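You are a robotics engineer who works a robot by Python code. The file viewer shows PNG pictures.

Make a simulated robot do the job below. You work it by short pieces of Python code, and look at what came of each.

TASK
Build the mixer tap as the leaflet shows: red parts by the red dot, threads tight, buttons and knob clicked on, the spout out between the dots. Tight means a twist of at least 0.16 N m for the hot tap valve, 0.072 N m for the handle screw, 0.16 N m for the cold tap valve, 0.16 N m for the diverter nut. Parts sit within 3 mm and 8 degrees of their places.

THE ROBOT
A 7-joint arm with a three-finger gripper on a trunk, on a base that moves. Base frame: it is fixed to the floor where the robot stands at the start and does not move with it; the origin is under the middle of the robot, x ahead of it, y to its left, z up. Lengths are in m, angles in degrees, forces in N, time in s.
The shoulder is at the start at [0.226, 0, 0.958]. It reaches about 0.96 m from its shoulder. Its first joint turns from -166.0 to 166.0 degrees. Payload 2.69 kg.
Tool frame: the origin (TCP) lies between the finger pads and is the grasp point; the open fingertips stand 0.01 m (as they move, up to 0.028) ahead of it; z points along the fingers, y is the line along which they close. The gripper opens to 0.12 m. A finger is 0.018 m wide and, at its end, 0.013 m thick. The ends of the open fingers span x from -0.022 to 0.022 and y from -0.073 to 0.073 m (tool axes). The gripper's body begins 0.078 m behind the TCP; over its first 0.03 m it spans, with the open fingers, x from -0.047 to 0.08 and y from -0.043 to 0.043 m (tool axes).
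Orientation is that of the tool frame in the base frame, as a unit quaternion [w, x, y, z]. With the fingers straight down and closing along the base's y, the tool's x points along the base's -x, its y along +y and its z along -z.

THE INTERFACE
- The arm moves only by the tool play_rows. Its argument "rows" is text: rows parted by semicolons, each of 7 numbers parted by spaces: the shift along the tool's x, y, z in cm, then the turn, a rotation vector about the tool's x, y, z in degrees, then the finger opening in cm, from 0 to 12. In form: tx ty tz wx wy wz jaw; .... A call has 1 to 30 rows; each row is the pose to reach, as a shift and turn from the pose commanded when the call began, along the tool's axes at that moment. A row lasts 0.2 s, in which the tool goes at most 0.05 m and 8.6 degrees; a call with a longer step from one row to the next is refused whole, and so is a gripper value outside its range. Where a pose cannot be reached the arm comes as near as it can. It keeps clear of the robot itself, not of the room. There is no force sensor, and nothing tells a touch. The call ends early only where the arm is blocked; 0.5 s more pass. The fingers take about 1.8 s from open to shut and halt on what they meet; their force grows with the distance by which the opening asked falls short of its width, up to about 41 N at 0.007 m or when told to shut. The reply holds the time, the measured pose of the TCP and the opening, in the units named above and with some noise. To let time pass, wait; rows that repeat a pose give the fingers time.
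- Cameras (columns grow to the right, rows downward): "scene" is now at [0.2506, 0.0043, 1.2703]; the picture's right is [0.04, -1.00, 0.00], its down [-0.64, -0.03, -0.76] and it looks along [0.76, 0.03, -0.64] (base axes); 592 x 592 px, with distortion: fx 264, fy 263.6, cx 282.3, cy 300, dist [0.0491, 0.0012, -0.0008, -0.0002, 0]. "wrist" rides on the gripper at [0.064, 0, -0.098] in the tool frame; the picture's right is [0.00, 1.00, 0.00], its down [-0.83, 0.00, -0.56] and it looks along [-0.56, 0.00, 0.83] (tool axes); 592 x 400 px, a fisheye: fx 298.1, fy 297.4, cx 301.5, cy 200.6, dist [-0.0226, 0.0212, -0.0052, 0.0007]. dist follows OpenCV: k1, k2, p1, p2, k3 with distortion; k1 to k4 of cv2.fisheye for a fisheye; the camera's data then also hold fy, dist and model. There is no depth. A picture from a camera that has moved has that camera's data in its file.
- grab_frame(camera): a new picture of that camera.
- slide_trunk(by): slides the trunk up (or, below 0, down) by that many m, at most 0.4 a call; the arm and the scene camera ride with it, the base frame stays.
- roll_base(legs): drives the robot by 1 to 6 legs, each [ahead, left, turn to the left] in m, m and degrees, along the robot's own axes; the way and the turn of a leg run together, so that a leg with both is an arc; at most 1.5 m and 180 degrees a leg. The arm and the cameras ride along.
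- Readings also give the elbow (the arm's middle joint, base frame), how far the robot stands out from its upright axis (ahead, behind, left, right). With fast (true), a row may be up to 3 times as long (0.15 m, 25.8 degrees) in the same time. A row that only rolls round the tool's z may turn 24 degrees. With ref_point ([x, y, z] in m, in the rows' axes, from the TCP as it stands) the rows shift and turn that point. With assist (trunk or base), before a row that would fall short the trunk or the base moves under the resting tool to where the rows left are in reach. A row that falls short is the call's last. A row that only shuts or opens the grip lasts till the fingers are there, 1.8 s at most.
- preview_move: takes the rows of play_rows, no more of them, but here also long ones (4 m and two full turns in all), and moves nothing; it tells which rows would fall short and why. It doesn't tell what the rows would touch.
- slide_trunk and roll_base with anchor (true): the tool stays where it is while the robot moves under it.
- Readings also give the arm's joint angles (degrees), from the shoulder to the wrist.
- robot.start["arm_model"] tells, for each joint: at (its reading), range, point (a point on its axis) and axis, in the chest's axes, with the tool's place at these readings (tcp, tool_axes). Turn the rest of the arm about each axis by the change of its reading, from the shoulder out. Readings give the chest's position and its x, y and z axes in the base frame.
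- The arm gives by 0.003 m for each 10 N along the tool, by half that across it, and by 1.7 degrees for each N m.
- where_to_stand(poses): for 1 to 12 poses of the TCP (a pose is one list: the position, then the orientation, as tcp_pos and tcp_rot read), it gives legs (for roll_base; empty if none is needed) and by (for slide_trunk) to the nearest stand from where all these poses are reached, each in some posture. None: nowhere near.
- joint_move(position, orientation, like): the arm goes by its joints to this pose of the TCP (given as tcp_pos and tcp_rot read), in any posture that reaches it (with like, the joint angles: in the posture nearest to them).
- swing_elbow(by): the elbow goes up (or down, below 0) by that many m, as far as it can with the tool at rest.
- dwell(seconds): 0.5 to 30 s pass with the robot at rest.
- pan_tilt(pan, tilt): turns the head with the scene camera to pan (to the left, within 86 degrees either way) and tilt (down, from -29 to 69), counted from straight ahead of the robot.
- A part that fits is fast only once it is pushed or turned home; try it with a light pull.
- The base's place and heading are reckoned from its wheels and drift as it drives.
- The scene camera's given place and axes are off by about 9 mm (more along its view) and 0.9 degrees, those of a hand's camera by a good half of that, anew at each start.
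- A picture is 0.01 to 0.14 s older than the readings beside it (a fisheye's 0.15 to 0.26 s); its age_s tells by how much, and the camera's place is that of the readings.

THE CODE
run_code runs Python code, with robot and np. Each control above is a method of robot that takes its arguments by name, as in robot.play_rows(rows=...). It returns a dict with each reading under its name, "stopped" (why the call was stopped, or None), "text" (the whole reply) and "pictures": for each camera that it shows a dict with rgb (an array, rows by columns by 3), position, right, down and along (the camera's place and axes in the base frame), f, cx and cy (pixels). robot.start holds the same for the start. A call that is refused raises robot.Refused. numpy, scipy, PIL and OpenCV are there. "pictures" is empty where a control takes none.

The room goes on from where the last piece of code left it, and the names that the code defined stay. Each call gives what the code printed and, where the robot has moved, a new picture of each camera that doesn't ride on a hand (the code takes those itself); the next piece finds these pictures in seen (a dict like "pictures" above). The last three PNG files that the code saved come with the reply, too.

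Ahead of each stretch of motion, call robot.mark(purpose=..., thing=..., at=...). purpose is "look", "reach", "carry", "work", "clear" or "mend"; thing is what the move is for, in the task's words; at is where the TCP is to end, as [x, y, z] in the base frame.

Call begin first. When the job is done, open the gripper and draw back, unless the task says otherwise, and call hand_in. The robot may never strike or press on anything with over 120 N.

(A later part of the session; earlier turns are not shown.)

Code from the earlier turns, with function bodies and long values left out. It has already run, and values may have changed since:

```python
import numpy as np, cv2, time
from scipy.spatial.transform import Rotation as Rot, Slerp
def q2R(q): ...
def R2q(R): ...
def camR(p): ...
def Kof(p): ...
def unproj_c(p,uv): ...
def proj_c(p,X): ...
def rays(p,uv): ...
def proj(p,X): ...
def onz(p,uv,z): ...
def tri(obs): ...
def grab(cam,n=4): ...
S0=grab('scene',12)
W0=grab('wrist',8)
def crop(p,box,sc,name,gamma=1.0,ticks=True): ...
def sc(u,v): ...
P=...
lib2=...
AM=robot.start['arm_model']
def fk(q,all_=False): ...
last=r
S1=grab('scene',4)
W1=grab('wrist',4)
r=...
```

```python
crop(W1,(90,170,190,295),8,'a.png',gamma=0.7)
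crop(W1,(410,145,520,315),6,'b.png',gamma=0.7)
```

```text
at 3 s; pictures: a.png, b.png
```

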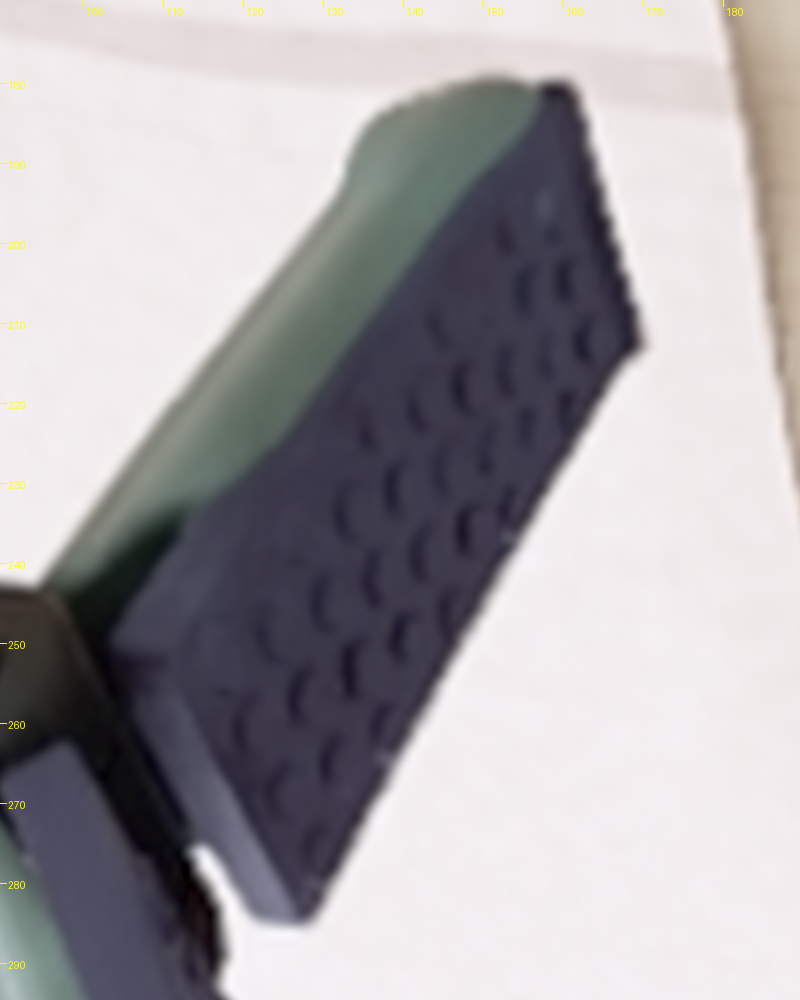

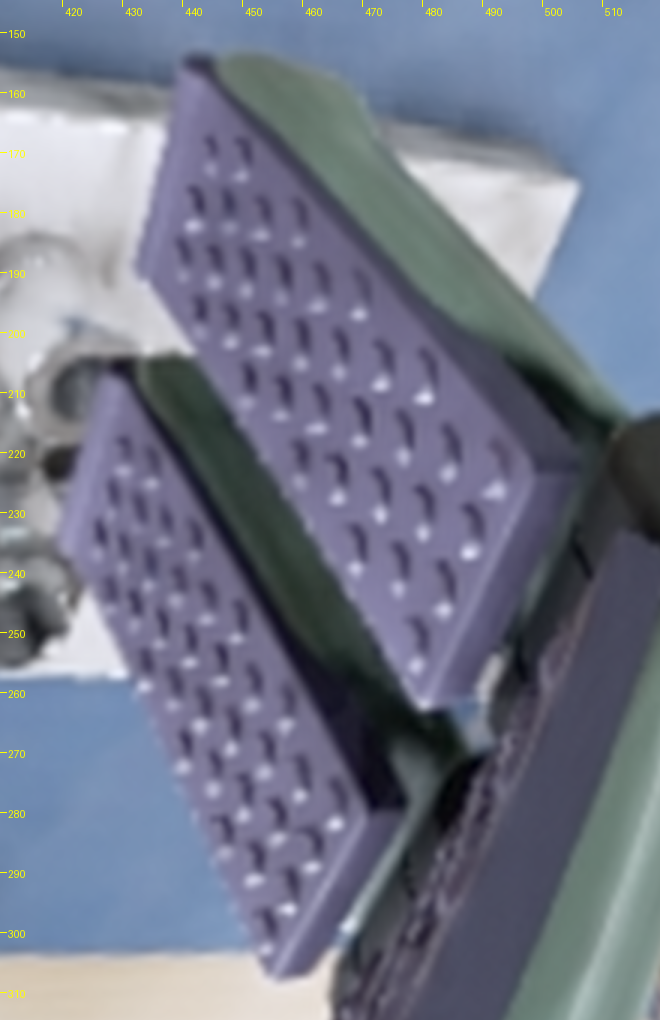

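```python
from scipy.optimize import least_squares
R0=np.diag([-1.,1,-1])
Rc_nom=R0.T@camR(W1); tc_nom=np.array([0.0635,0.0005,-0.098])
print(Rc_nom)
def toolcam(Rc,tc,p=W1):
    o=dict(p); o['position']=tc; o['right'],o['down'],o['along']=Rc.T; return o
pads={'Lt+':(161.3,179.7),'Lt-':(170,213),'Lb+':(110.5,253),'Lb-':(128.5,285),'At+':(440.3,154),'At-':(432,190),'Ab+':(498.5,223),'Ab-':(480,262.5),'Bt+':(427.5,205),'Bt-':(419,235),'Bb+':(471,280),'Bb-':(455,307.5)}
T=toolcam(Rc_nom,tc_nom)
for k,uv in pads.items():
    d=rays(T,uv)[0]; y=-0.06 if k[0]=='L' else 0.06
    print(k,(tc_nom+d*(y-tc_nom[1])/d[1])*1000)
def padpts(w,off,zt,zb,yy=0.06):
    o={}
    for f,(xc,y) in {'L':(0,-yy),'A':(off,yy),'B':(-off,yy)}.items():
        for e,z in (('t',zt),('b',zb)):
            for s,sg in (('+',1),('-',-1)): o[f+e+s]=np.array([xc+sg*w/2,y,z])
    return o
def res(x):
    T=toolcam(Rot.from_rotvec(x[:3]).as_matrix()@Rc_nom,tc_nom+x[3:6])
    pp=padpts(x[6],x[7],0.010,x[8],x[9])
    return np.r_[np.concatenate([proj(T,pp[k])[0]-pads[k] for k in pads])/0.5,x[:3]/0.006,x[3:6]/0.004,(x[9]-0.06)/0.0005]
o=least_squares(res,[0,0,0,0,0,0,.018,.013,-.03,.06],x_scale=0.001)
print(np.degrees(o.x[:3]),o.x[3:]*1000,o.fun.round(1))
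crop(W1,(205,5,405,205),5,'a.png');crop(W0,(205,210,405,390),5,'b.png')
```

```text
[[ 0.0058 -0.8312 -0.5559]
 [ 1.      0.0052  0.0026]
 [ 0.0007 -0.5559  0.8312]]
Lt+ [  4.6838 -60.       5.7029]
Lt- [-12.9544 -60.       5.3939]
Lb+ [  4.8894 -60.     -41.0092]
Lb- [-11.1693 -60.     -40.4856]
At+ [15.7488 60.      9.8464]
At- [-2.1376 60.      9.3625]
Ab+ [ 16.3137  60.     -39.0441]
Ab- [ -0.2482  60.     -39.1281]
Bt+ [-10.6967  60.       9.7662]
Bt- [-28.8101  60.       9.4066]
Bb+ [ -8.8337  60.     -39.229 ]
Bb- [-25.0982  60.     -39.0956]
[-0.4713  0.8841 -0.1899] [  3.1536  -0.2839   1.8292  16.7621  12.5879 -37.0053  59.9959] [-0.3  1.1 -1.5 -2.8  1.  -1.8  0.2  3.7  0.6  2.7  0.8 -1.2 -0.8 -2.  -1.1  0.1  1.5  0.1  2.1 -3.3 -0.8 -0.3 -1.4  3.1 -1.4  2.6 -0.6  0.8 -0.1  0.5 -0. ]
at 3 s; pictures: a.png, b.png
```

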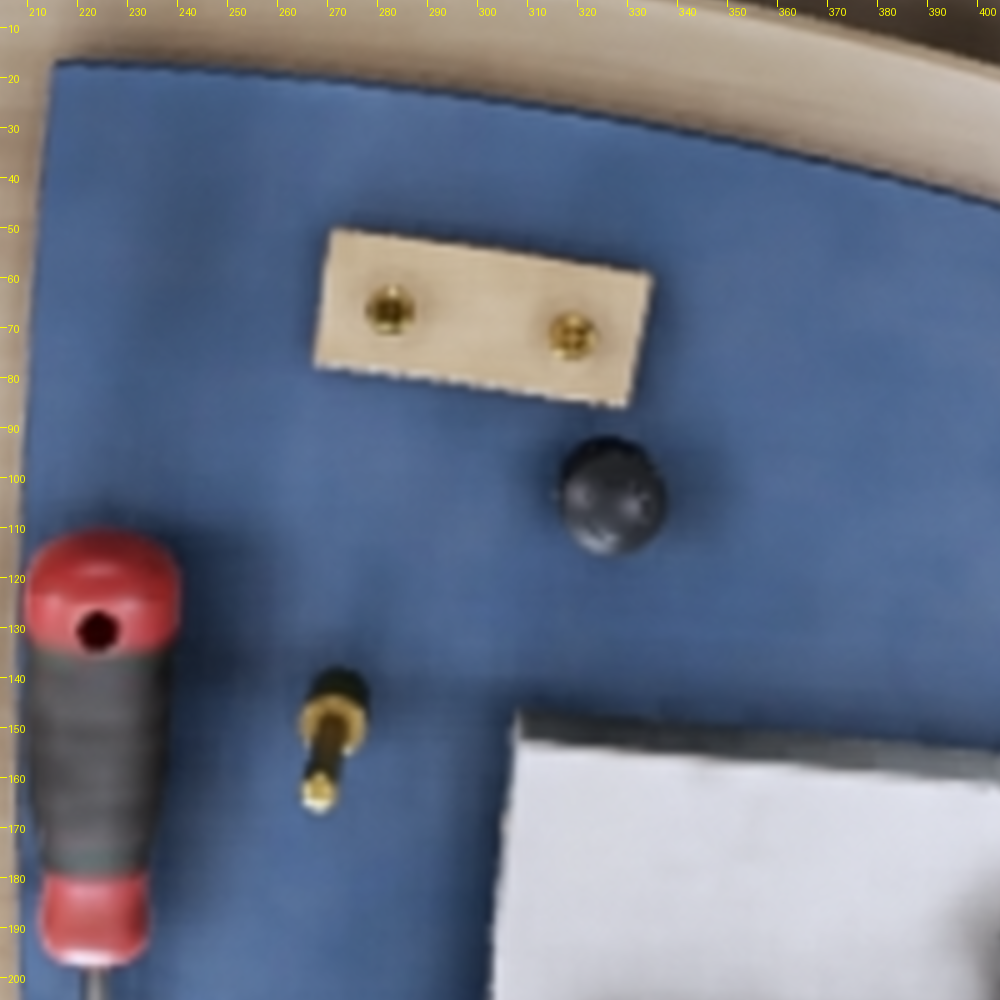

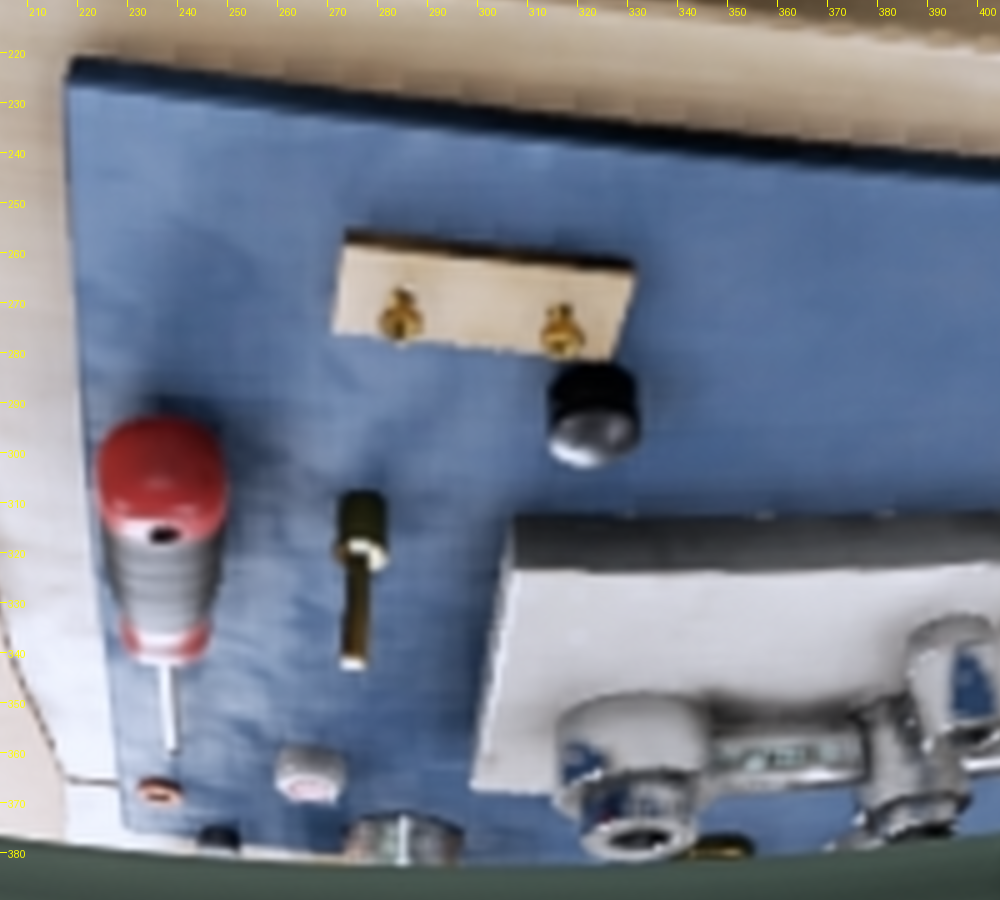

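```python
W0['P']=np.array([0.4531,-0.2203,0.9985]); W0['R']=R0.copy(); W0['sig']=0.002
W1['P']=np.array([0.6521,-0.2172,1.0738]); W1['R']=R0.copy(); W1['sig']=0.0003
VIEWS={'W0':W0,'W1':W1}
OBS=[]
def add(view,d,s=0.5):
    for k,uv in d.items():
        OBS[:]=[o for o in OBS if not(o[0]==view and o[1]==k)]
        OBS.append((view,k,np.array(uv,float),s))
add('W0',dict(matNR=(217.8,226),blk1=(273.5,258.5),blk2=(331.5,264),blk3=(327.5,281.7),blk4=(271,276),slabNR=(306.8,323),slabNRb=(307.5,312),slabFR=(299,367.3),stemtop=(275,342),pisttop=(276.5,320),sdhole=(237.3,316.5),washerR=(236.5,367.5),matFR=(229,375.5),portR=(333,377.3)))
add('W1',dict(matNR=(215.3,17.3),blk1=(270.7,50.3),blk2=(335,59),blk3=(330,85.8),blk4=(267.2,77.5),slabNR=(307.7,152),slabNRb=(308.2,146.5),slabFR=(298.5,253.5),stemtop=(268.3,163.3),pisttop=(271.3,149.3),sdhole=(224,130.7),washerR=(222.3,269.3),matFR=(214.3,288.5),portR=(342,246)))
GROUPS=[['matNR','matFR','slabNRb','matNL','matFL'],['blk1','blk2','blk3','blk4'],['slabNR','slabFR','slabNL','slabFL']]
HE={'R':Rc_nom.copy(),'t':tc_nom.copy()}; PTS={}
def wcam(v,P=None,R=None,he=None):
    he=he or HE; P=v['P'] if P is None else P; R=v['R'] if R is None else R
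    o=dict(v); o['position']=P+R@he['t']; o['right'],o['down'],o['along']=(R@he['R']).T; return o
def BA(verbose=True,padw=1.5):
    names=sorted({o[1] for o in OBS if sum(1 for q in OBS if q[1]==o[1])>=2})
    vs=sorted({o[0] for o in OBS})
    X0=[]
    for n in names: X0.append(tri([(wcam(VIEWS[o[0]]),o[2]) for o in OBS if o[1]==n])[0])
    X0=np.array(X0); nv=len(vs)
    byv={v:[o for o in OBS if o[0]==v and o[1] in names] for v in vs}
    def unpack(x):
        he={'R':Rot.from_rotvec(x[:3]).as_matrix()@Rc_nom,'t':tc_nom+x[3:6]}
        return he,x[6:11],x[11:11+6*nv].reshape(nv,6),X0+x[11+6*nv:].reshape(-1,3)
    def res(x,det=False):
        he,pd,dv,X=unpack(x); out=[x[:3]/0.008,x[3:6]/0.004]; D={}
        pp=padpts(0.017+pd[0],0.0128+pd[1],0.010+pd[4],-0.037+pd[2],0.06+pd[3]); T=toolcam(he['R'],he['t'])
        out.append((proj(T,np.array([pp[k] for k in pads]))-np.array(list(pads.values()))).ravel()/padw); out.append(pd/np.array([.001,.001,.005,.0005,.0007]))
        for i,v in enumerate(vs):
            V=VIEWS[v]; c=wcam(V,V['P']+dv[i,:3],Rot.from_rotvec(dv[i,3:]).as_matrix()@V['R'],he)
            out+= [dv[i,:3]/V.get('sig',0.0003),dv[i,3:]/V.get('sigr',0.001)]
            if byv[v]:
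                e=proj(c,np.array([X[names.index(o[1])] for o in byv[v]]))-np.array([o[2] for o in byv[v]])
                out.append((e/np.array([o[3] for o in byv[v]])[:,None]).ravel()); D[v]=(e,[o[1] for o in byv[v]])
        for g in GROUPS:
            z=np.array([X[names.index(n),2] for n in g if n in names])
            if len(z)>1: out.append((z-z.mean())/0.0003)
        return D if det else np.concatenate(out)
    o=least_squares(res,np.zeros(11+6*nv+3*len(names)),x_scale=0.001,loss='soft_l1',f_scale=2)
    he,pd,dv,X=unpack(o.x); HE.update(he)
    for n,x in zip(names,X): PTS[n]=x
    C=np.linalg.inv(o.jac.T@o.jac); sd=np.sqrt(np.diag(C))
    print('HE rot',np.degrees(o.x[:3]).round(2),'+-',np.degrees(sd[:3]).round(2),'t',(he['t']*1000).round(2),'+-',(sd[3:6]*1000).round(2),'pad',(pd*1000).round(2))
    for i,v in enumerate(vs):
        e,nn=res(o.x,True).get(v,(np.zeros((1,2)),['']))
        j=np.argmax(np.abs(e).max(1))
        if verbose: print(v,'dv',(dv[i,:3]*1000).round(2),np.degrees(dv[i,3:]).round(2),'rms',np.sqrt((e**2).mean()).round(2),'worst',nn[j],e[j].round(1))
    if verbose:
        for j,n in enumerate(names): print(n,X[j],(sd[11+6*nv+3*j:][:3]*1000).round(1))
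BA()
```

```text
HE rot [-0.22  0.13 -0.03] +- [0.28 0.24 0.27] t [ 67.68   0.93 -95.16] +- [0.68 0.86 1.23] pad [-0.11 -0.12  0.29  0.02 -0.09]
W0 dv [-0.05  1.79  0.1 ] [-0.   -0.01  0.02] rms 0.2 worst matFR [0.3 0.5]
W1 dv [ 0.   -0.04 -0.  ] [-0.    0.   -0.01] rms 0.14 worst blk3 [0.4 0.2]
blk1 [ 0.6078 -0.245   0.8704] [1.3 1.  3.2]
blk2 [ 0.6162 -0.1828  0.8704] [1.3 1.1 3.2]
blk3 [ 0.6446 -0.1861  0.8705] [1.5 1.1 3.2]
blk4 [ 0.6358 -0.2493  0.8704] [1.4 1.1 3.2]
matFR [ 0.9628 -0.3578  0.8638] [5.2 2.9 3.4]
matNR [ 0.5698 -0.3006  0.8639] [1.3 1.3 3.3]
pisttop [ 0.7113 -0.2466  0.8804] [2.  1.2 3.4]
portR [ 0.8099 -0.1685  0.9223] [3.3 1.5 3.3]
sdhole [ 0.6832 -0.2914  0.8961] [1.8 1.3 3.2]
slabFR [ 0.8589 -0.2178  0.8829] [3.7 1.7 3.4]
slabNR [ 0.7135 -0.2081  0.8829] [2.  1.2 3.4]
slabNRb [ 0.7153 -0.207   0.8639] [2.1 1.3 3.4]
stemtop [ 0.7114 -0.2467  0.9136] [2.  1.1 3.1]
washerR [ 0.9153 -0.3349  0.8632] [5.1 2.6 4.3]
at 3 s; pictures: none, as the robot has not moved
```

```python
def Ryaw(psi): return R0@Rot.from_rotvec([0,0,np.radians(psi)]).as_matrix()
def yaw_of(R):
    M=R0.T@R; return np.degrees(np.arctan2(M[1,0]-M[0,1],M[0,0]+M[1,1]))
CMD={'P':np.array([0.6521,-0.2172,1.0738]),'R':R0.copy(),'w':0.12}
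LOG=[]
def rowstr(poses):
    out=[]
    for P,R,w in poses:
        t=CMD['R'].T@(P-CMD['P'])*100; rv=np.degrees(Rot.from_matrix(CMD['R'].T@R).as_rotvec())
        out.append(' '.join('%.4f'%v for v in [*t,*rv,w*100]))
    return '; '.join(out)
def report(r,quiet=False):
    global last
    last=r; P=np.array(r['tcp_pos']); R=q2R(r['tcp_rot'])
    eP=(P-CMD['P'])*1000; eR=np.degrees(Rot.from_matrix(CMD['R'].T@R).as_rotvec())
    r['eP']=eP; r['eR']=eR
    LOG.append((r['t'],CMD['P'].copy(),CMD['R'].copy(),CMD['w'],P,R,r['width'],r['joint angles']))
    if not quiet: print('t %.1f P'%r['t'],P,'yaw %.1f'%yaw_of(R),'eP',eP.round(1),'eR',eR.round(2),'w %.1f/%.1f'%(r['width']*1000,CMD['w']*1000),'q',np.round(r['joint angles']).astype(int),'elb',np.round(r['elbow'],2),'ch %.4f'%r['chest position'][2])
    if r['stopped']: print('STOPPED',r['stopped'],r['text'])
    return r
def play(poses,quiet=False,**kw):
    r=robot.play_rows(rows=rowstr(poses),**kw)
    CMD['P'],CMD['R'],CMD['w']=np.array(poses[-1][0],float),poses[-1][1].copy(),poses[-1][2]
    report(r,quiet)
    if r['stopped']: raise RuntimeError('stopped')
    return r
def plan(vias,psi=None,R=None,w=None,v=0.035,vr=7.5,rad=0.03,wspan=(0,0.7),rspan=(0,1),dpsi=None,nmin=2):
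    """smooth path through vias with rounded corners; turn and opening blend on the way"""
    pts=[CMD['P']]+[np.array(p,float) for p in vias]; path=[pts[0]]
    for i in range(1,len(pts)-1):
        a,b,c=pts[i-1:i+2]; la,lc=np.linalg.norm(b-a),np.linalg.norm(c-b)
        ra=min(rad,la*(0.9 if i==1 else .5)); rc=min(rad,lc*(0.9 if i==len(pts)-2 else .5))
        A=b+(a-b)/la*ra; C=b+(c-b)/lc*rc
        path+=[(1-s)**2*A+2*s*(1-s)*b+s*s*C for s in np.linspace(0,1,12)]
    path.append(pts[-1]); path=np.array(path); L=np.r_[0,np.cumsum(np.linalg.norm(np.diff(path,axis=0),axis=1))]
    Rs=CMD['R']
    if dpsi is not None: rv=np.array([0,0,np.radians(dpsi)])
    else:
        Rt=R if R is not None else (Ryaw(psi) if psi is not None else Rs); rv=Rot.from_matrix(Rs.T@Rt).as_rotvec()
    w0=CMD['w']; w1=w0 if w is None else w
    def prof(u,a=0.3):
        u=np.clip(u,0,1); m=1/(1-a)
        return np.where(u<a,m*u*u/(2*a),np.where(u>1-a,1-m*(1-u)**2/(2*a),m*(u-a/2)))
    ang=np.degrees(np.linalg.norm(rv))
    n=int(np.ceil(max(nmin,L[-1]/v/0.7,ang/vr/0.7/(rspan[1]-rspan[0]),abs(w1-w0)/0.0133/(wspan[1]-wspan[0]))))
    aa=0.3
    if n>30:
        n=30; aa=0.12
    out=[]
    for k in range(1,n+1):
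        u=k/n; s=float(prof(u,aa)); P=np.array([np.interp(s*L[-1],L,path[:,j]) for j in range(3)]) if L[-1]>1e-9 else path[-1]
        f=float(prof((u-rspan[0])/(rspan[1]-rspan[0]),aa)); g=np.clip((u-wspan[0])/(wspan[1]-wspan[0]),0,1)
        out.append((P,Rs@Rot.from_rotvec(rv*f).as_matrix(),w1 if g>0 else w0))
    return out
def go(vias,quiet=False,**kw): return play(plan(vias,**kw),quiet)
def prev(poses): print(robot.preview_move(rows=rowstr(poses))['text'])
def snap(name,n=3):
    v=grab('wrist',n); v['P']=np.array(last['tcp_pos']); v['R']=q2R(last['tcp_rot']); v['w']=last['width']; v['cmdP']=CMD['P'].copy(); v['cmdR']=CMD['R'].copy(); VIEWS[name]=v; return v
tgt=[0.7176,-0.2466,0.967]
ps=plan([tgt],w=0.03); print(len(ps)); prev(ps)
robot.mark(purpose='reach',thing='diverter stem',at=[0.7176,-0.2466,0.927])
r=play(ps); print(r['text'])
W2=snap('W2'); print({a:b for a,b in W2.items() if a!='rgb'})
crop(W2,(0,0,592,400),2.5,'a.png')
```

```text
10
every row is in reach
t 5.8 P [ 0.7181 -0.2459  0.9684] yaw -0.1 eP [0.5 0.7 1.4] eR [ 0.    0.11 -0.11] w 29.6/30.0 q [ 103  103  -70  120  -68  101 -158] elb [ 0.38 -0.35  1.12] ch 1.0331
t: 5.8
tcp_pos: [0.7181, -0.2459, 0.9684]
tcp_rot: [-0.001, -0.001, 1.0, 0.0]
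width: 0.0296
joint angles: [102.9, 102.6, -69.5, 120.1, -68.4, 100.9, -158.4]
elbow: [0.3821, -0.3463, 1.1223]
joints allow a turn about the tool's z of: [50.0, -10.0]
trunk travel left (down, up): [-0.61, 0.003]
robot x, y, heading: [0.2001, -0.0012, -0.2]
stands out: [0.566, 0.306, 0.306, 0.418]
chest position: [0.3264, 0.0005, 1.0331]
chest axes: [[1.0, 0.0008, 0.0], [-0.0008, 1.0, 0.0], [0.0, 0.0, 1.0]]
head pan, tilt: [2.6, 40.1]
{'position': array([ 0.6553, -0.2462,  1.065 ]), 'right': array([-0.0054,  1.    , -0.0004]), 'down': array([0.8326, 0.0047, 0.5539]), 'along': array([ 0.5539,  0.0027, -0.8326]), 'f': 298.1, 'cx': 301.5, 'cy': 200.6, 'fy': 297.4, 'dist': array([-0.0226,  0.0212, -0.0052,  0.0007]), 'model': 'fisheye', 'age_s': 0.253, 'P': array([ 0.7181, -0.2459,  0.9684]), 'R': array([[-1.   , -0.002, -0.002],
       [-0.002,  1.   , -0.   ],
       [ 0.002,  0.   , -1.   ]]), 'w': 0.0296, 'cmdP': array([ 0.7176, -0.2466,  0.967 ]), 'cmdR': array([[-1.,  0.,  0.],
       [ 0.,  1.,  0.],
       [ 0.,  0., -1.]])}
at 6 s; pictures: scene, a.png
```

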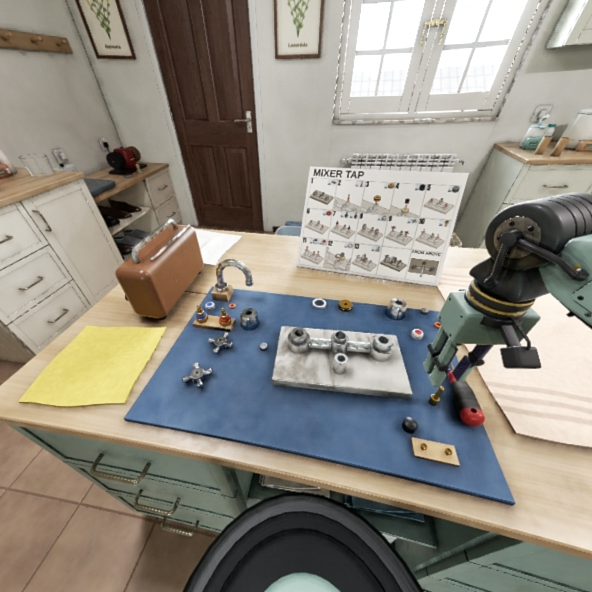

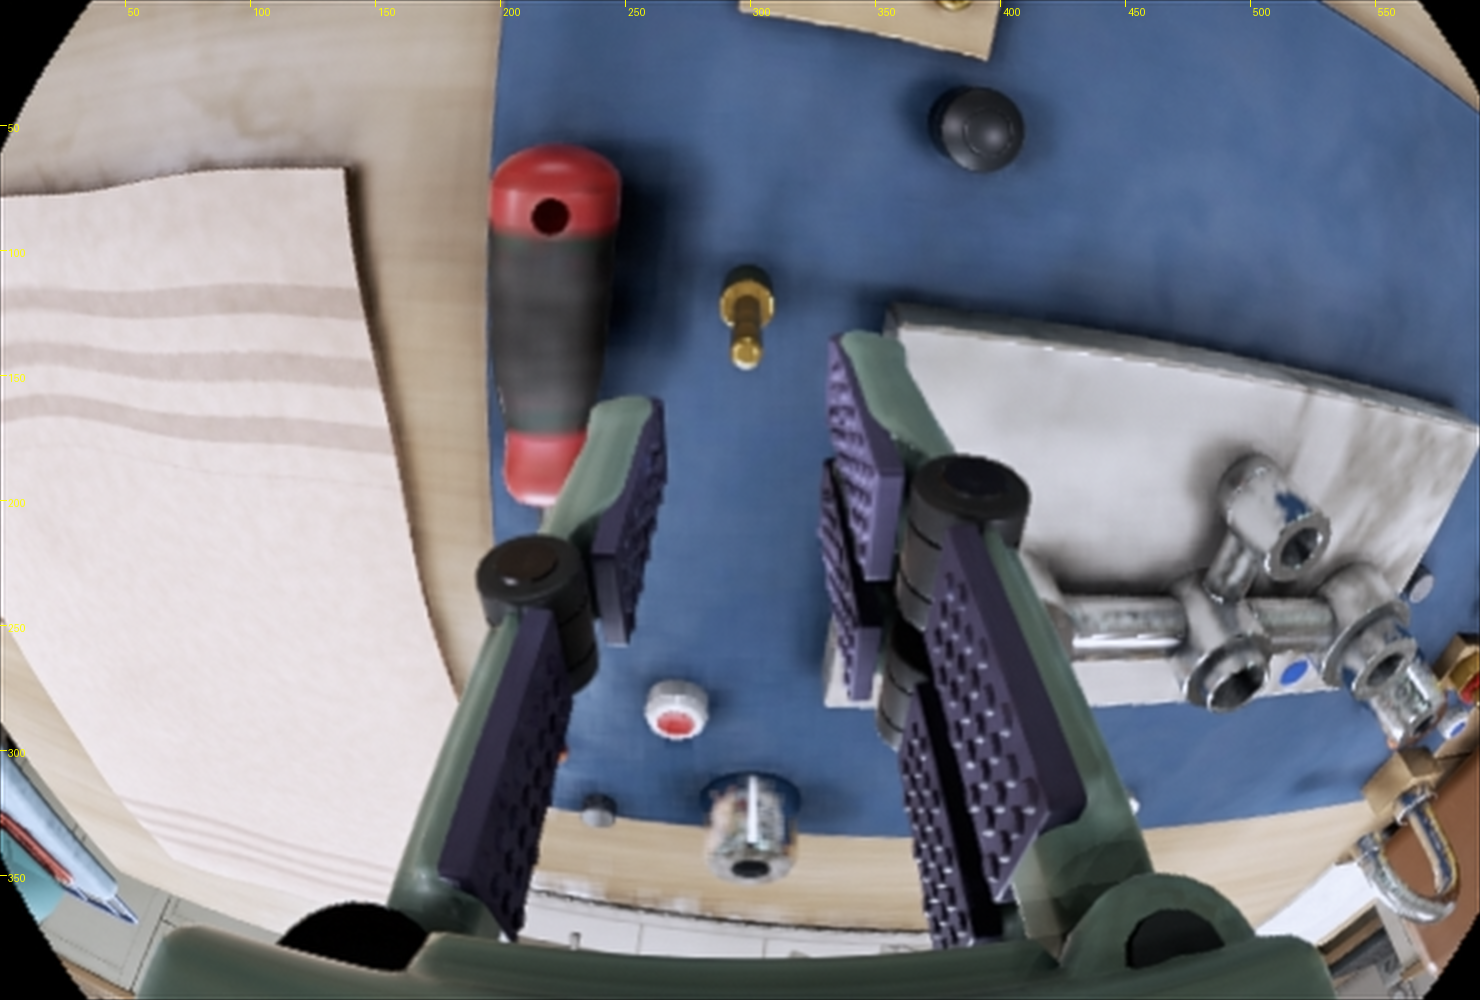

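```python
print(r['pictures'].keys(), [k for k in r.keys()])
if 'wrist' in r['pictures']: print({a:b for a,b in r['pictures']['wrist'].items() if a!='rgb'})
crop(W2,(225,0,425,200),6,'a.png',gamma=0.8)
crop(W2,(215,140,375,300),7,'b.png',gamma=0.7)
crop(W2,(460,170,592,300),8,'c.png')
```

```text
dict_keys([]) ['stopped', 'text', 't', 'tcp_pos', 'tcp_rot', 'width', 'joint angles', 'elbow', "joints allow a turn about the tool's z of", 'trunk travel left (down, up)', 'robot x, y, heading', 'stands out', 'chest position', 'chest axes', 'head pan, tilt', 'pictures', 'eP', 'eR']
at 6 s; pictures: a.png, b.png, c.png
```

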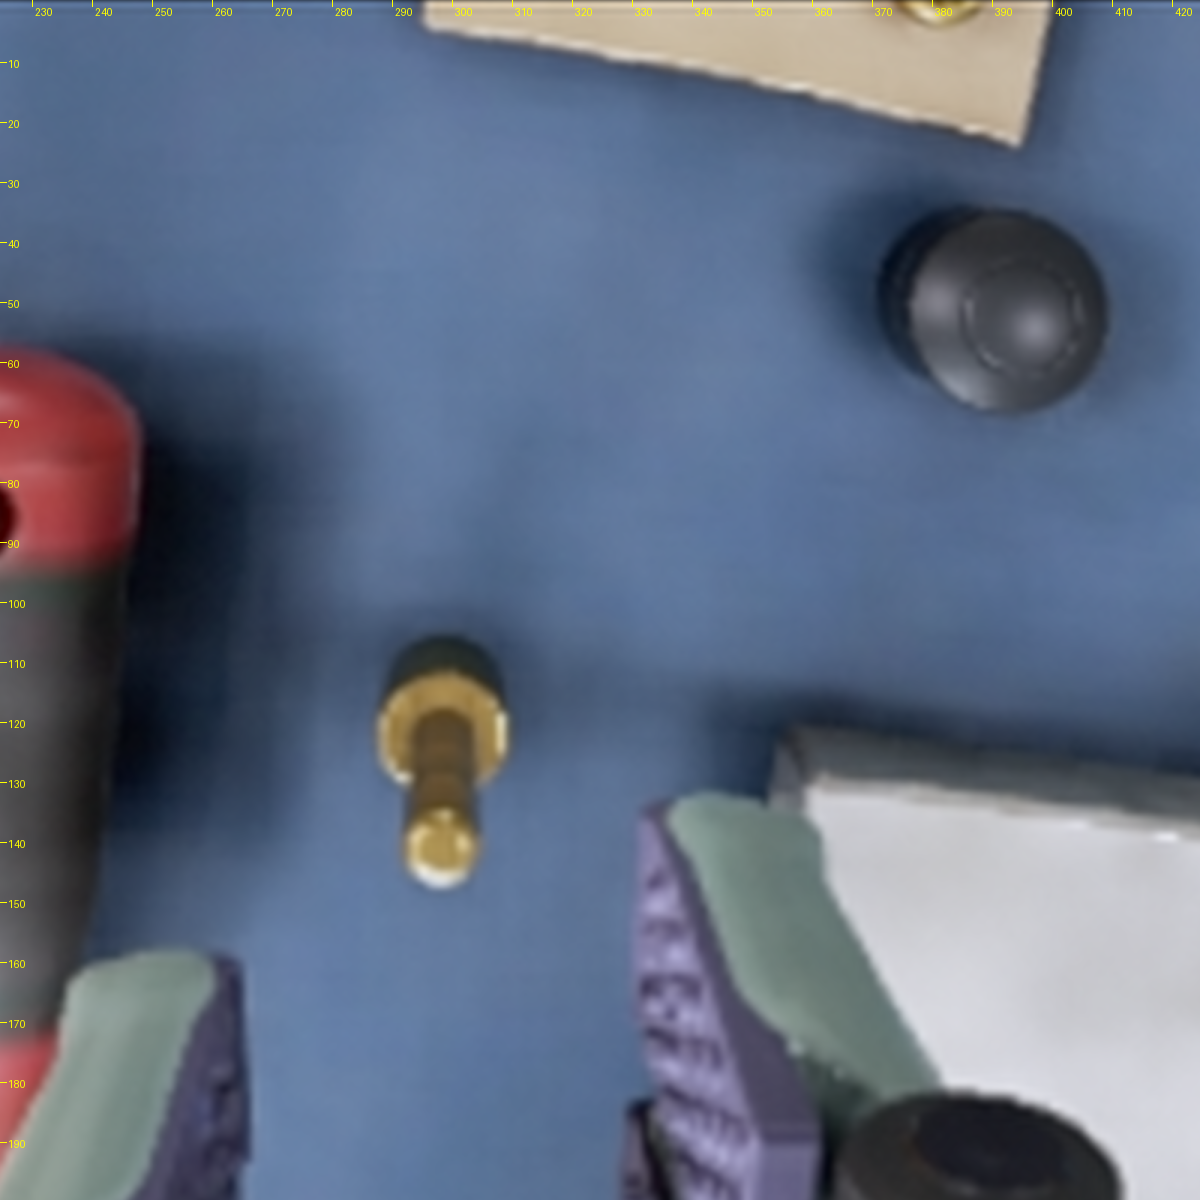

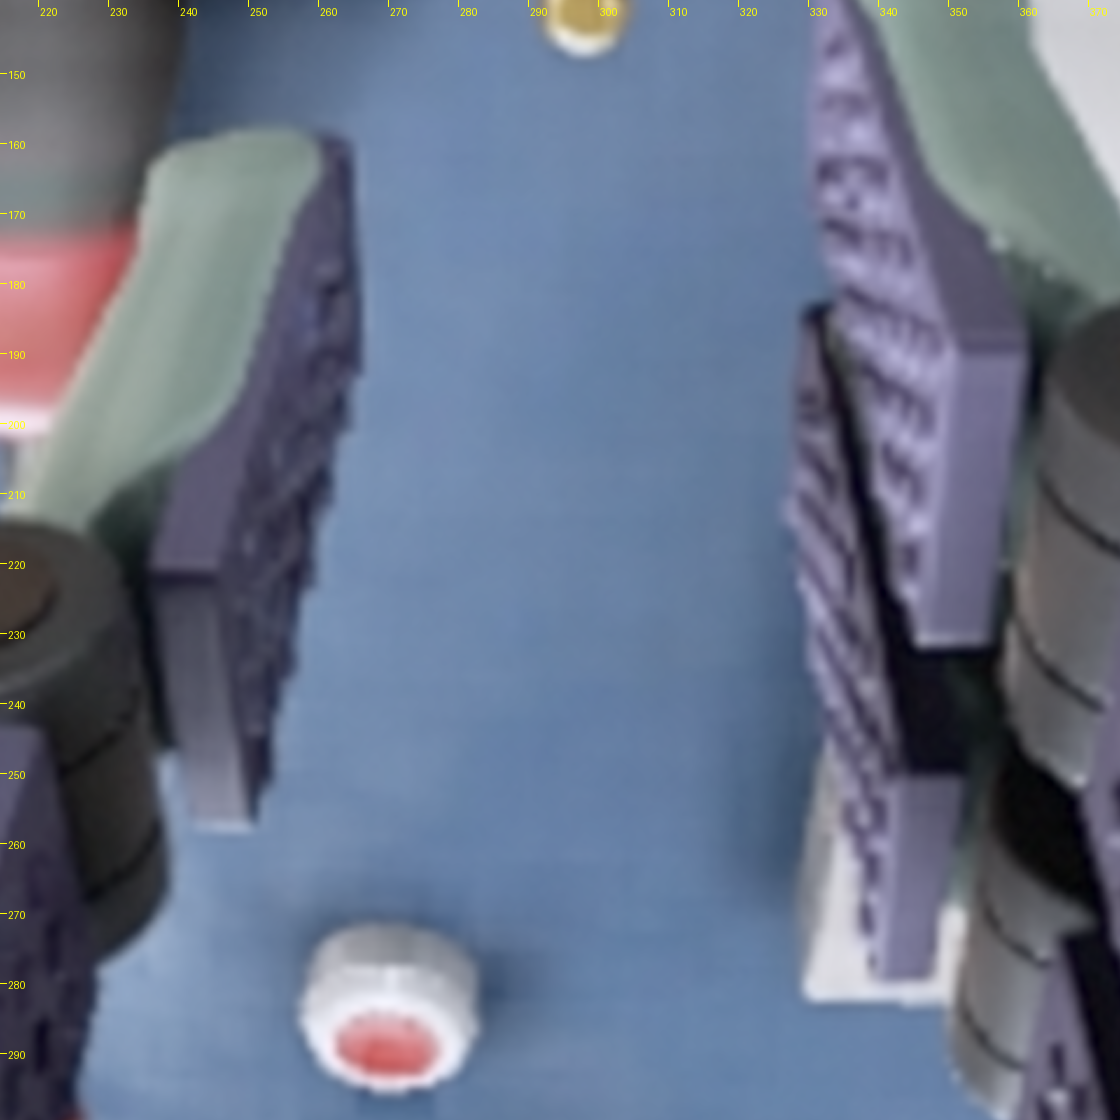

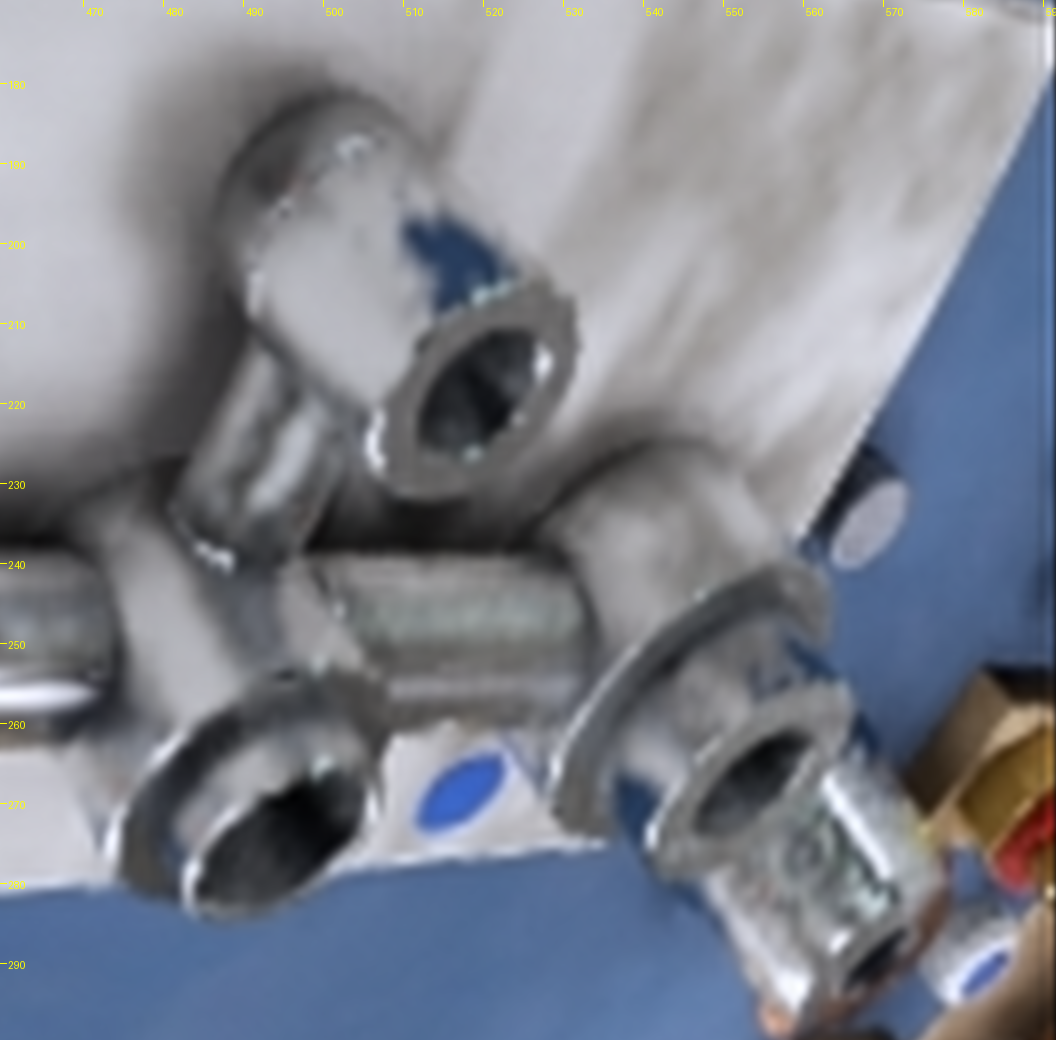

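```python
MOUNT={'R':Rot.from_matrix([q2R(q).T@camR(v) for q,v in (([0,0,1,0],W0),([0,0,1,0],W1),([-.001,-.001,1,0],W2))]).mean().as_matrix(),'t':np.array([0.0628,0.0004,-0.0976])}
def pose_from_cam(v):
    R=camR(v)@MOUNT['R'].T; return v['position']-R@MOUNT['t'],R
for v in (W0,W1,W2):
    v['tcpP'],v['tcpR']=v['P'],v['R']; v['P'],v['R']=pose_from_cam(v); print(v['P'],np.degrees(Rot.from_matrix(R0.T@v['R']).as_rotvec()))
def snap(name,n=3,quiet=False):
    v=grab('wrist',n); v['tcpP']=np.array(last['tcp_pos']); v['tcpR']=q2R(last['tcp_rot']); v['P'],v['R']=pose_from_cam(v)
    v['w']=last['width']; v['cmdP']=CMD['P'].copy(); v['cmdR']=CMD['R'].copy(); VIEWS[name]=v
    v['eP']=(v['P']-CMD['P'])*1000; v['eR']=np.degrees(Rot.from_matrix(CMD['R'].T@v['R']).as_rotvec())
    if not quiet: print(name,'cam pose',v['P'],'eP',v['eP'].round(1),'eR',v['eR'].round(2))
    return v
PADSETS=[(0.12,pads),(0.03,{'Lt+':(264.3,159.8),'Lt-':(266,193),'Lb+':(245.8,221.5),'Lb-':(251,257.5),'At+':(331.5,133.5),'Ab+':(351,189.5),'Ab-':(345.5,231.5),'Bt+':(329,184),'Bt-':(326.8,213),'Bb+':(342.8,250),'Bb-':(339.3,279.5)})]
def BA(verbose=True,padw=1.2,show=None):
    names=sorted({o[1] for o in OBS if sum(1 for q in OBS if q[1]==o[1])>=2})
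    vs=sorted({o[0] for o in OBS})
    X0=np.array([tri([(wcam(VIEWS[o[0]]),o[2]) for o in OBS if o[1]==n])[0] for n in names]); nv=len(vs); nb=11+len(PADSETS)-1
    byv={v:[o for o in OBS if o[0]==v and o[1] in names] for v in vs}
    def unpack(x):
        he={'R':Rot.from_rotvec(x[:3]).as_matrix()@Rc_nom,'t':tc_nom+x[3:6]}
        return he,x[6:nb],x[nb:nb+6*nv].reshape(nv,6),X0+x[nb+6*nv:].reshape(-1,3)
    def res(x,det=False):
        he,pd,dv,X=unpack(x); out=[x[:3]/0.008,x[3:6]/0.004]; D={}; T=toolcam(he['R'],he['t'])
        for j,(w,pp_) in enumerate(PADSETS):
            dz=0 if j==0 else 0.017+pd[4+j]
            pp=padpts(0.017+pd[0],0.0128+pd[1],0.010+pd[4]+dz,-0.037+pd[2]+dz,w/2+pd[3])
            e=proj(T,np.array([pp[k] for k in pp_]))-np.array(list(pp_.values())); out.append(e.ravel()/padw); D['pad%d'%j]=e
        out.append(pd[:5]/np.array([.001,.001,.005,.0007,.0005]))
        for i,v in enumerate(vs):
            V=VIEWS[v]; c=wcam(V,V['P']+dv[i,:3],Rot.from_rotvec(dv[i,3:]).as_matrix()@V['R'],he)
            out+= [dv[i,:3]/V.get('sig',0.0003),dv[i,3:]/V.get('sigr',0.001)]
            if byv[v]:
                e=proj(c,np.array([X[names.index(o[1])] for o in byv[v]]))-np.array([o[2] for o in byv[v]])
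                out.append((e/np.array([o[3] for o in byv[v]])[:,None]).ravel()); D[v]=(e,[o[1] for o in byv[v]])
        for g in GROUPS:
            z=np.array([X[names.index(n),2] for n in g if n in names])
            if len(z)>1: out.append((z-z.mean())/0.0003)
        return D if det else np.concatenate(out)
    o=least_squares(res,np.zeros(nb+6*nv+3*len(names)),x_scale=0.001,loss='soft_l1',f_scale=2)
    he,pd,dv,X=unpack(o.x); HE.update(he); HE['pad']=pd
    for n,x in zip(names,X): PTS[n]=x
    C=np.linalg.inv(o.jac.T@o.jac); sd=np.sqrt(np.diag(C)); D=res(o.x,True); HE['D']=D
    print('HE rot',np.degrees(o.x[:3]).round(2),'+-',np.degrees(sd[:3]).round(2),'t',(he['t']*1000).round(2),'+-',(sd[3:6]*1000).round(2),'pad',(pd*1000).round(2))
    for i,v in enumerate(vs):
        e,nn=D.get(v,(np.zeros((1,2)),[''])); j=np.argmax(np.abs(e).max(1)); VIEWS[v]['dv']=dv[i]
        if verbose: print(v,'dv',(dv[i,:3]*1000).round(2),np.degrees(dv[i,3:]).round(2),'rms',np.sqrt((e**2).mean()).round(2),'worst',nn[j],e[j].round(1))
    for j,n in enumerate(names):
        if (show is None and verbose) or (show and n in show): print(n,X[j],(sd[nb+6*nv+3*j:][:3]*1000).round(1))
add('W2',dict(blk3=(394.7,24.2),blk4=(295.3,4.5),stemtop=(298,141),pisttop=(298.5,122),slabNR=(358.5,130),slabNRb=(356,120.3),slabFR=(329.3,282),sdhole=(220,86.3),portD=(519.3,218.7),portC=(494,274.5),redbtn=(269.8,288.8)))
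add('W1',dict(portC=(411.5,247.5),redbtn=(258.5,259.3)),0.7); add('W0',dict(redbtn=(266.8,367)),0.7); add('W0',dict(portD=(400.5,356.5)),1);add('W1',dict(portD=(424,209.5)),1)
BA(); print(HE['D']['pad0'].round(1).T,HE['D']['pad1'].round(1).T)
```

```text
[ 0.453  -0.2193  0.9987] [-0.0311 -0.0703  0.0373]
[ 0.6528 -0.2173  1.0744] [ 0.0249  0.0217 -0.0869]
[ 0.7178 -0.2465  0.9672] [ 0.0063  0.1632 -0.065 ]
HE rot [-0.29  0.49 -0.  ] +- [0.15 0.17 0.16] t [ 68.68   0.92 -97.88] +- [0.48 0.42 0.87] pad [ 0.17  0.1  -0.78  1.4   0.01  1.54]
W0 dv [0.78 0.84 1.29] [-0.01 -0.02  0.03] rms 0.3 worst matFR [0.5 0.9]
W1 dv [-0.13 -0.05 -0.03] [ 0.01  0.01 -0.06] rms 0.34 worst slabNR [0.1 1. ]
W2 dv [0.11 0.03 0.01] [-0.01 -0.    0.02] rms 0.17 worst slabNR [-0.1 -0.4]
blk1 [ 0.6053 -0.2448  0.8742] [0.8 0.6 1.6]
blk2 [ 0.6137 -0.1827  0.8742] [0.8 0.7 1.6]
blk3 [ 0.6419 -0.1864  0.8743] [0.7 0.6 1.6]
blk4 [ 0.6332 -0.2488  0.8742] [0.7 0.5 1.6]
matFR [ 0.9558 -0.3562  0.8679] [2.9 1.5 1.8]
matNR [ 0.5673 -0.3001  0.8679] [0.9 0.8 1.8]
pisttop [ 0.7084 -0.2464  0.8837] [0.9 0.5 1.9]
portC [ 0.8093 -0.0862  0.9298] [2.4 2.1 2.2]
portD [ 0.7596 -0.0788  0.9207] [1.5 1.8 1.9]
portR [ 0.8069 -0.1686  0.9251] [2.1 0.8 2.1]
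redbtn [ 0.8772 -0.2742  0.8757] [3.9 1.  3.3]
sdhole [ 0.6805 -0.291   0.8994] [0.8 0.6 1.7]
slabFR [ 0.8559 -0.2179  0.8851] [2.  0.8 1.8]
slabNR [ 0.7122 -0.2078  0.8852] [0.9 0.6 1.8]
slabNRb [ 0.7115 -0.2067  0.868 ] [1.  0.6 1.8]
stemtop [ 0.7084 -0.2465  0.917 ] [0.9 0.4 1.8]
washerR [ 0.9117 -0.3344  0.8652] [3.6 1.4 3. ]
[[-0.6 -1.   0.3  0.1  0.7  0.8 -0.5 -0.8  1.1  1.3 -0.7 -1. ]
 [ 0.6 -1.5 -0.7  1.7  0.9 -0.9 -0.8  0.2 -0.2 -1.9 -0.   1.5]] [[-1.5 -1.2  2.   1.7  2.4 -1.7 -1.   2.   2.2 -0.6 -1.2]
 [ 0.1 -2.1  0.   0.6  1.1 -0.7  0.2 -0.3 -0.9  0.   1.7]]
at 6 s; pictures: none, as the robot has not moved
```

```python
def padpts2(w,dz,pd):
    o={}
    for f,(xc,sy) in {'L':(0,-1),'A':(0.013+pd[1],1),'B':(-0.013-pd[1],1)}.items():
        for e,z,ww,yo in (('t',0.010+pd[4]+dz,0.018+pd[0],pd[3]),('b',-0.038+pd[2]+dz,0.0165+pd[5],pd[6])):
            for s,sg in (('+',1),('-',-1)): o[f+e+s]=np.array([xc+sg*ww/2,sy*(w/2+yo),z])
    return o
def BA(verbose=True,padw=0.7,show=None):
    names=sorted({o[1] for o in OBS if sum(1 for q in OBS if q[1]==o[1])>=2})
    vs=sorted({o[0] for o in OBS})
    X0=np.array([tri([(wcam(VIEWS[o[0]]),o[2]) for o in OBS if o[1]==n])[0] for n in names]); nv=len(vs); nb=13+len(PADSETS)-1
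    byv={v:[o for o in OBS if o[0]==v and o[1] in names] for v in vs}
    def unpack(x):
        he={'R':Rot.from_rotvec(x[:3]).as_matrix()@Rc_nom,'t':tc_nom+x[3:6]}
        return he,x[6:nb],x[nb:nb+6*nv].reshape(nv,6),X0+x[nb+6*nv:].reshape(-1,3)
    def res(x,det=False):
        he,pd,dv,X=unpack(x); out=[x[:3]/0.008,x[3:6]/0.004]; D={}; T=toolcam(he['R'],he['t'])
        for j,(w,pp_) in enumerate(PADSETS):
            pp=padpts2(w,0 if j==0 else 0.017+pd[6+j],pd)
            e=proj(T,np.array([pp[k] for k in pp_]))-np.array(list(pp_.values())); out.append(e.ravel()/padw); D['pad%d'%j]=e
        out.append(pd[:7]/np.array([.001,.001,.005,.001,.0005,.002,.002]))
        for i,v in enumerate(vs):
            V=VIEWS[v]; c=wcam(V,V['P']+dv[i,:3],Rot.from_rotvec(dv[i,3:]).as_matrix()@V['R'],he)
            out+= [dv[i,:3]/V.get('sig',0.0004),dv[i,3:]/V.get('sigr',0.001)]
            if byv[v]:
                e=proj(c,np.array([X[names.index(o[1])] for o in byv[v]]))-np.array([o[2] for o in byv[v]])
                out.append((e/np.array([o[3] for o in byv[v]])[:,None]).ravel()); D[v]=(e,[o[1] for o in byv[v]])
        for g in GROUPS:
            z=np.array([X[names.index(n),2] for n in g if n in names])
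            if len(z)>1: out.append((z-z.mean())/0.0003)
        return D if det else np.concatenate(out)
    o=least_squares(res,np.zeros(nb+6*nv+3*len(names)),x_scale=0.001,loss='soft_l1',f_scale=2)
    he,pd,dv,X=unpack(o.x); HE.update(he); HE['pad']=pd
    for n,x in zip(names,X): PTS[n]=x
    C=np.linalg.inv(o.jac.T@o.jac); sd=np.sqrt(np.diag(C)); D=res(o.x,True); HE['D']=D
    print('HE rot',np.degrees(o.x[:3]).round(2),'+-',np.degrees(sd[:3]).round(2),'t',(he['t']*1000).round(2),'+-',(sd[3:6]*1000).round(2),'pad',(pd*1000).round(2))
    for i,v in enumerate(vs):
        e,nn=D.get(v,(np.zeros((1,2)),[''])); j=np.argmax(np.abs(e).max(1)); VIEWS[v]['dv']=dv[i]
        if verbose: print(v,'dv',(dv[i,:3]*1000).round(2),np.degrees(dv[i,3:]).round(2),'rms',np.sqrt((e**2).mean()).round(2),'worst',nn[j],e[j].round(1))
    for j,n in enumerate(names):
        if (show is None and verbose) or (show and n in show): print(n,X[j],(sd[nb+6*nv+3*j:][:3]*1000).round(1))
BA(show=['stemtop','pisttop','matNR','portD','portC','portR','slabNR']); print(HE['D']['pad0'].round(1).T,HE['D']['pad1'].round(1).T)
def totool(v,X): return (np.array(X)-v['P'])@v['R']
print(totool(W2,PTS['stemtop'])*1000)
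c=wcam(W2)
for nm,a,b,z in (('piston',(287.6,122),(309.3,122),PTS['pisttop'][2]),('stemtop',(292,141),(304.3,141),PTS['stemtop'][2]),('stemlow',(293.3,123),(303.7,123),PTS['pisttop'][2]),('bore',(512.5,224.5),(526.8,212),PTS['portD'][2]),('portDout',(507,228.5),(531,208),PTS['portD'][2])):
    print(nm,np.linalg.norm(onz(c,a,z)-onz(c,b,z))*1000)
```

```text
HE rot [-0.2   0.16  0.08] +- [0.11 0.17 0.11] t [ 69.1    1.25 -96.54] +- [0.32 0.33 0.69] pad [ 0.07 -0.13  1.42  0.4  -0.04  0.2   1.9   1.38]
W0 dv [1.35 1.08 0.07] [-0.01 -0.01  0.03] rms 0.27 worst blk3 [-0.7 -0.4]
W1 dv [-0.27  0.02 -0.09] [ 0.01  0.03 -0.05] rms 0.33 worst slabNR [0.1 0.9]
W2 dv [ 0.44 -0.07  0.16] [-0.01 -0.01  0.02] rms 0.18 worst slabNR [-0.1 -0.4]
matNR [ 0.5683 -0.3     0.8673] [0.8 0.7 1.8]
pisttop [ 0.7093 -0.2465  0.8833] [1.  0.5 1.9]
portC [ 0.8103 -0.0864  0.9293] [2.4 2.1 2.2]
portD [ 0.7605 -0.0792  0.9201] [1.5 1.8 1.8]
portR [ 0.8077 -0.1689  0.925 ] [2.2 0.8 2.1]
slabNR [ 0.713  -0.2081  0.8849] [1.  0.5 1.8]
stemtop [ 0.7091 -0.2466  0.9166] [1.  0.4 1.7]
[[ 0.1  0.3 -0.4 -1.  -0.  -0.5 -0.1  0.1  0.2 -0.  -0.3 -0.2]
 [ 0.5  0.1 -0.6  0.6  0.5  0.6 -0.2 -0.6 -0.3 -0.4 -0.1  0.4]] [[ 0.1  0.5  0.2  0.1  0.4 -0.6  0.1  0.2  0.5  0.4 -0.2]
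 [-0.2 -0.7  0.4 -0.2  0.5 -0.  -0.5 -0.6  0.4  0.1  0.7]]
[ 8.6216 -0.0177 50.6517]
piston 13.7127362431952
stemtop 6.519468073333191
stemlow 6.579006772177027
bore 15.212970043582333
portDout 25.322071411277154
at 6 s; pictures: none, as the robot has not moved
```

```python
def close(w,n=1,quiet=False): return play([(CMD['P'],CMD['R'],w)]*n,quiet)
g=np.array([0.7091+0.0064-0.0002,-0.2466,0.9296])
ps=plan([g],w=0.018,v=0.015); ps.append((g,ps[-1][1],0.0015))
play(ps)
W3=snap('W3')
crop(W3,(220,100,380,290),5,'a.png',gamma=0.8)
```

```text
t 7.9 P [ 0.7161 -0.2476  0.9315] yaw -0.1 eP [ 0.8 -1.   1.9] eR [ 0.    0.11 -0.11] w 7.2/1.5 q [ 104  100  -74  123  -72   98 -158] elb [ 0.38 -0.35  1.11] ch 1.0329
W3 cam pose [ 0.7157 -0.2475  0.9307] eP [ 0.4 -0.9  1.1] eR [-0.02  0.16  0.02]
at 8 s; pictures: scene, a.png
```

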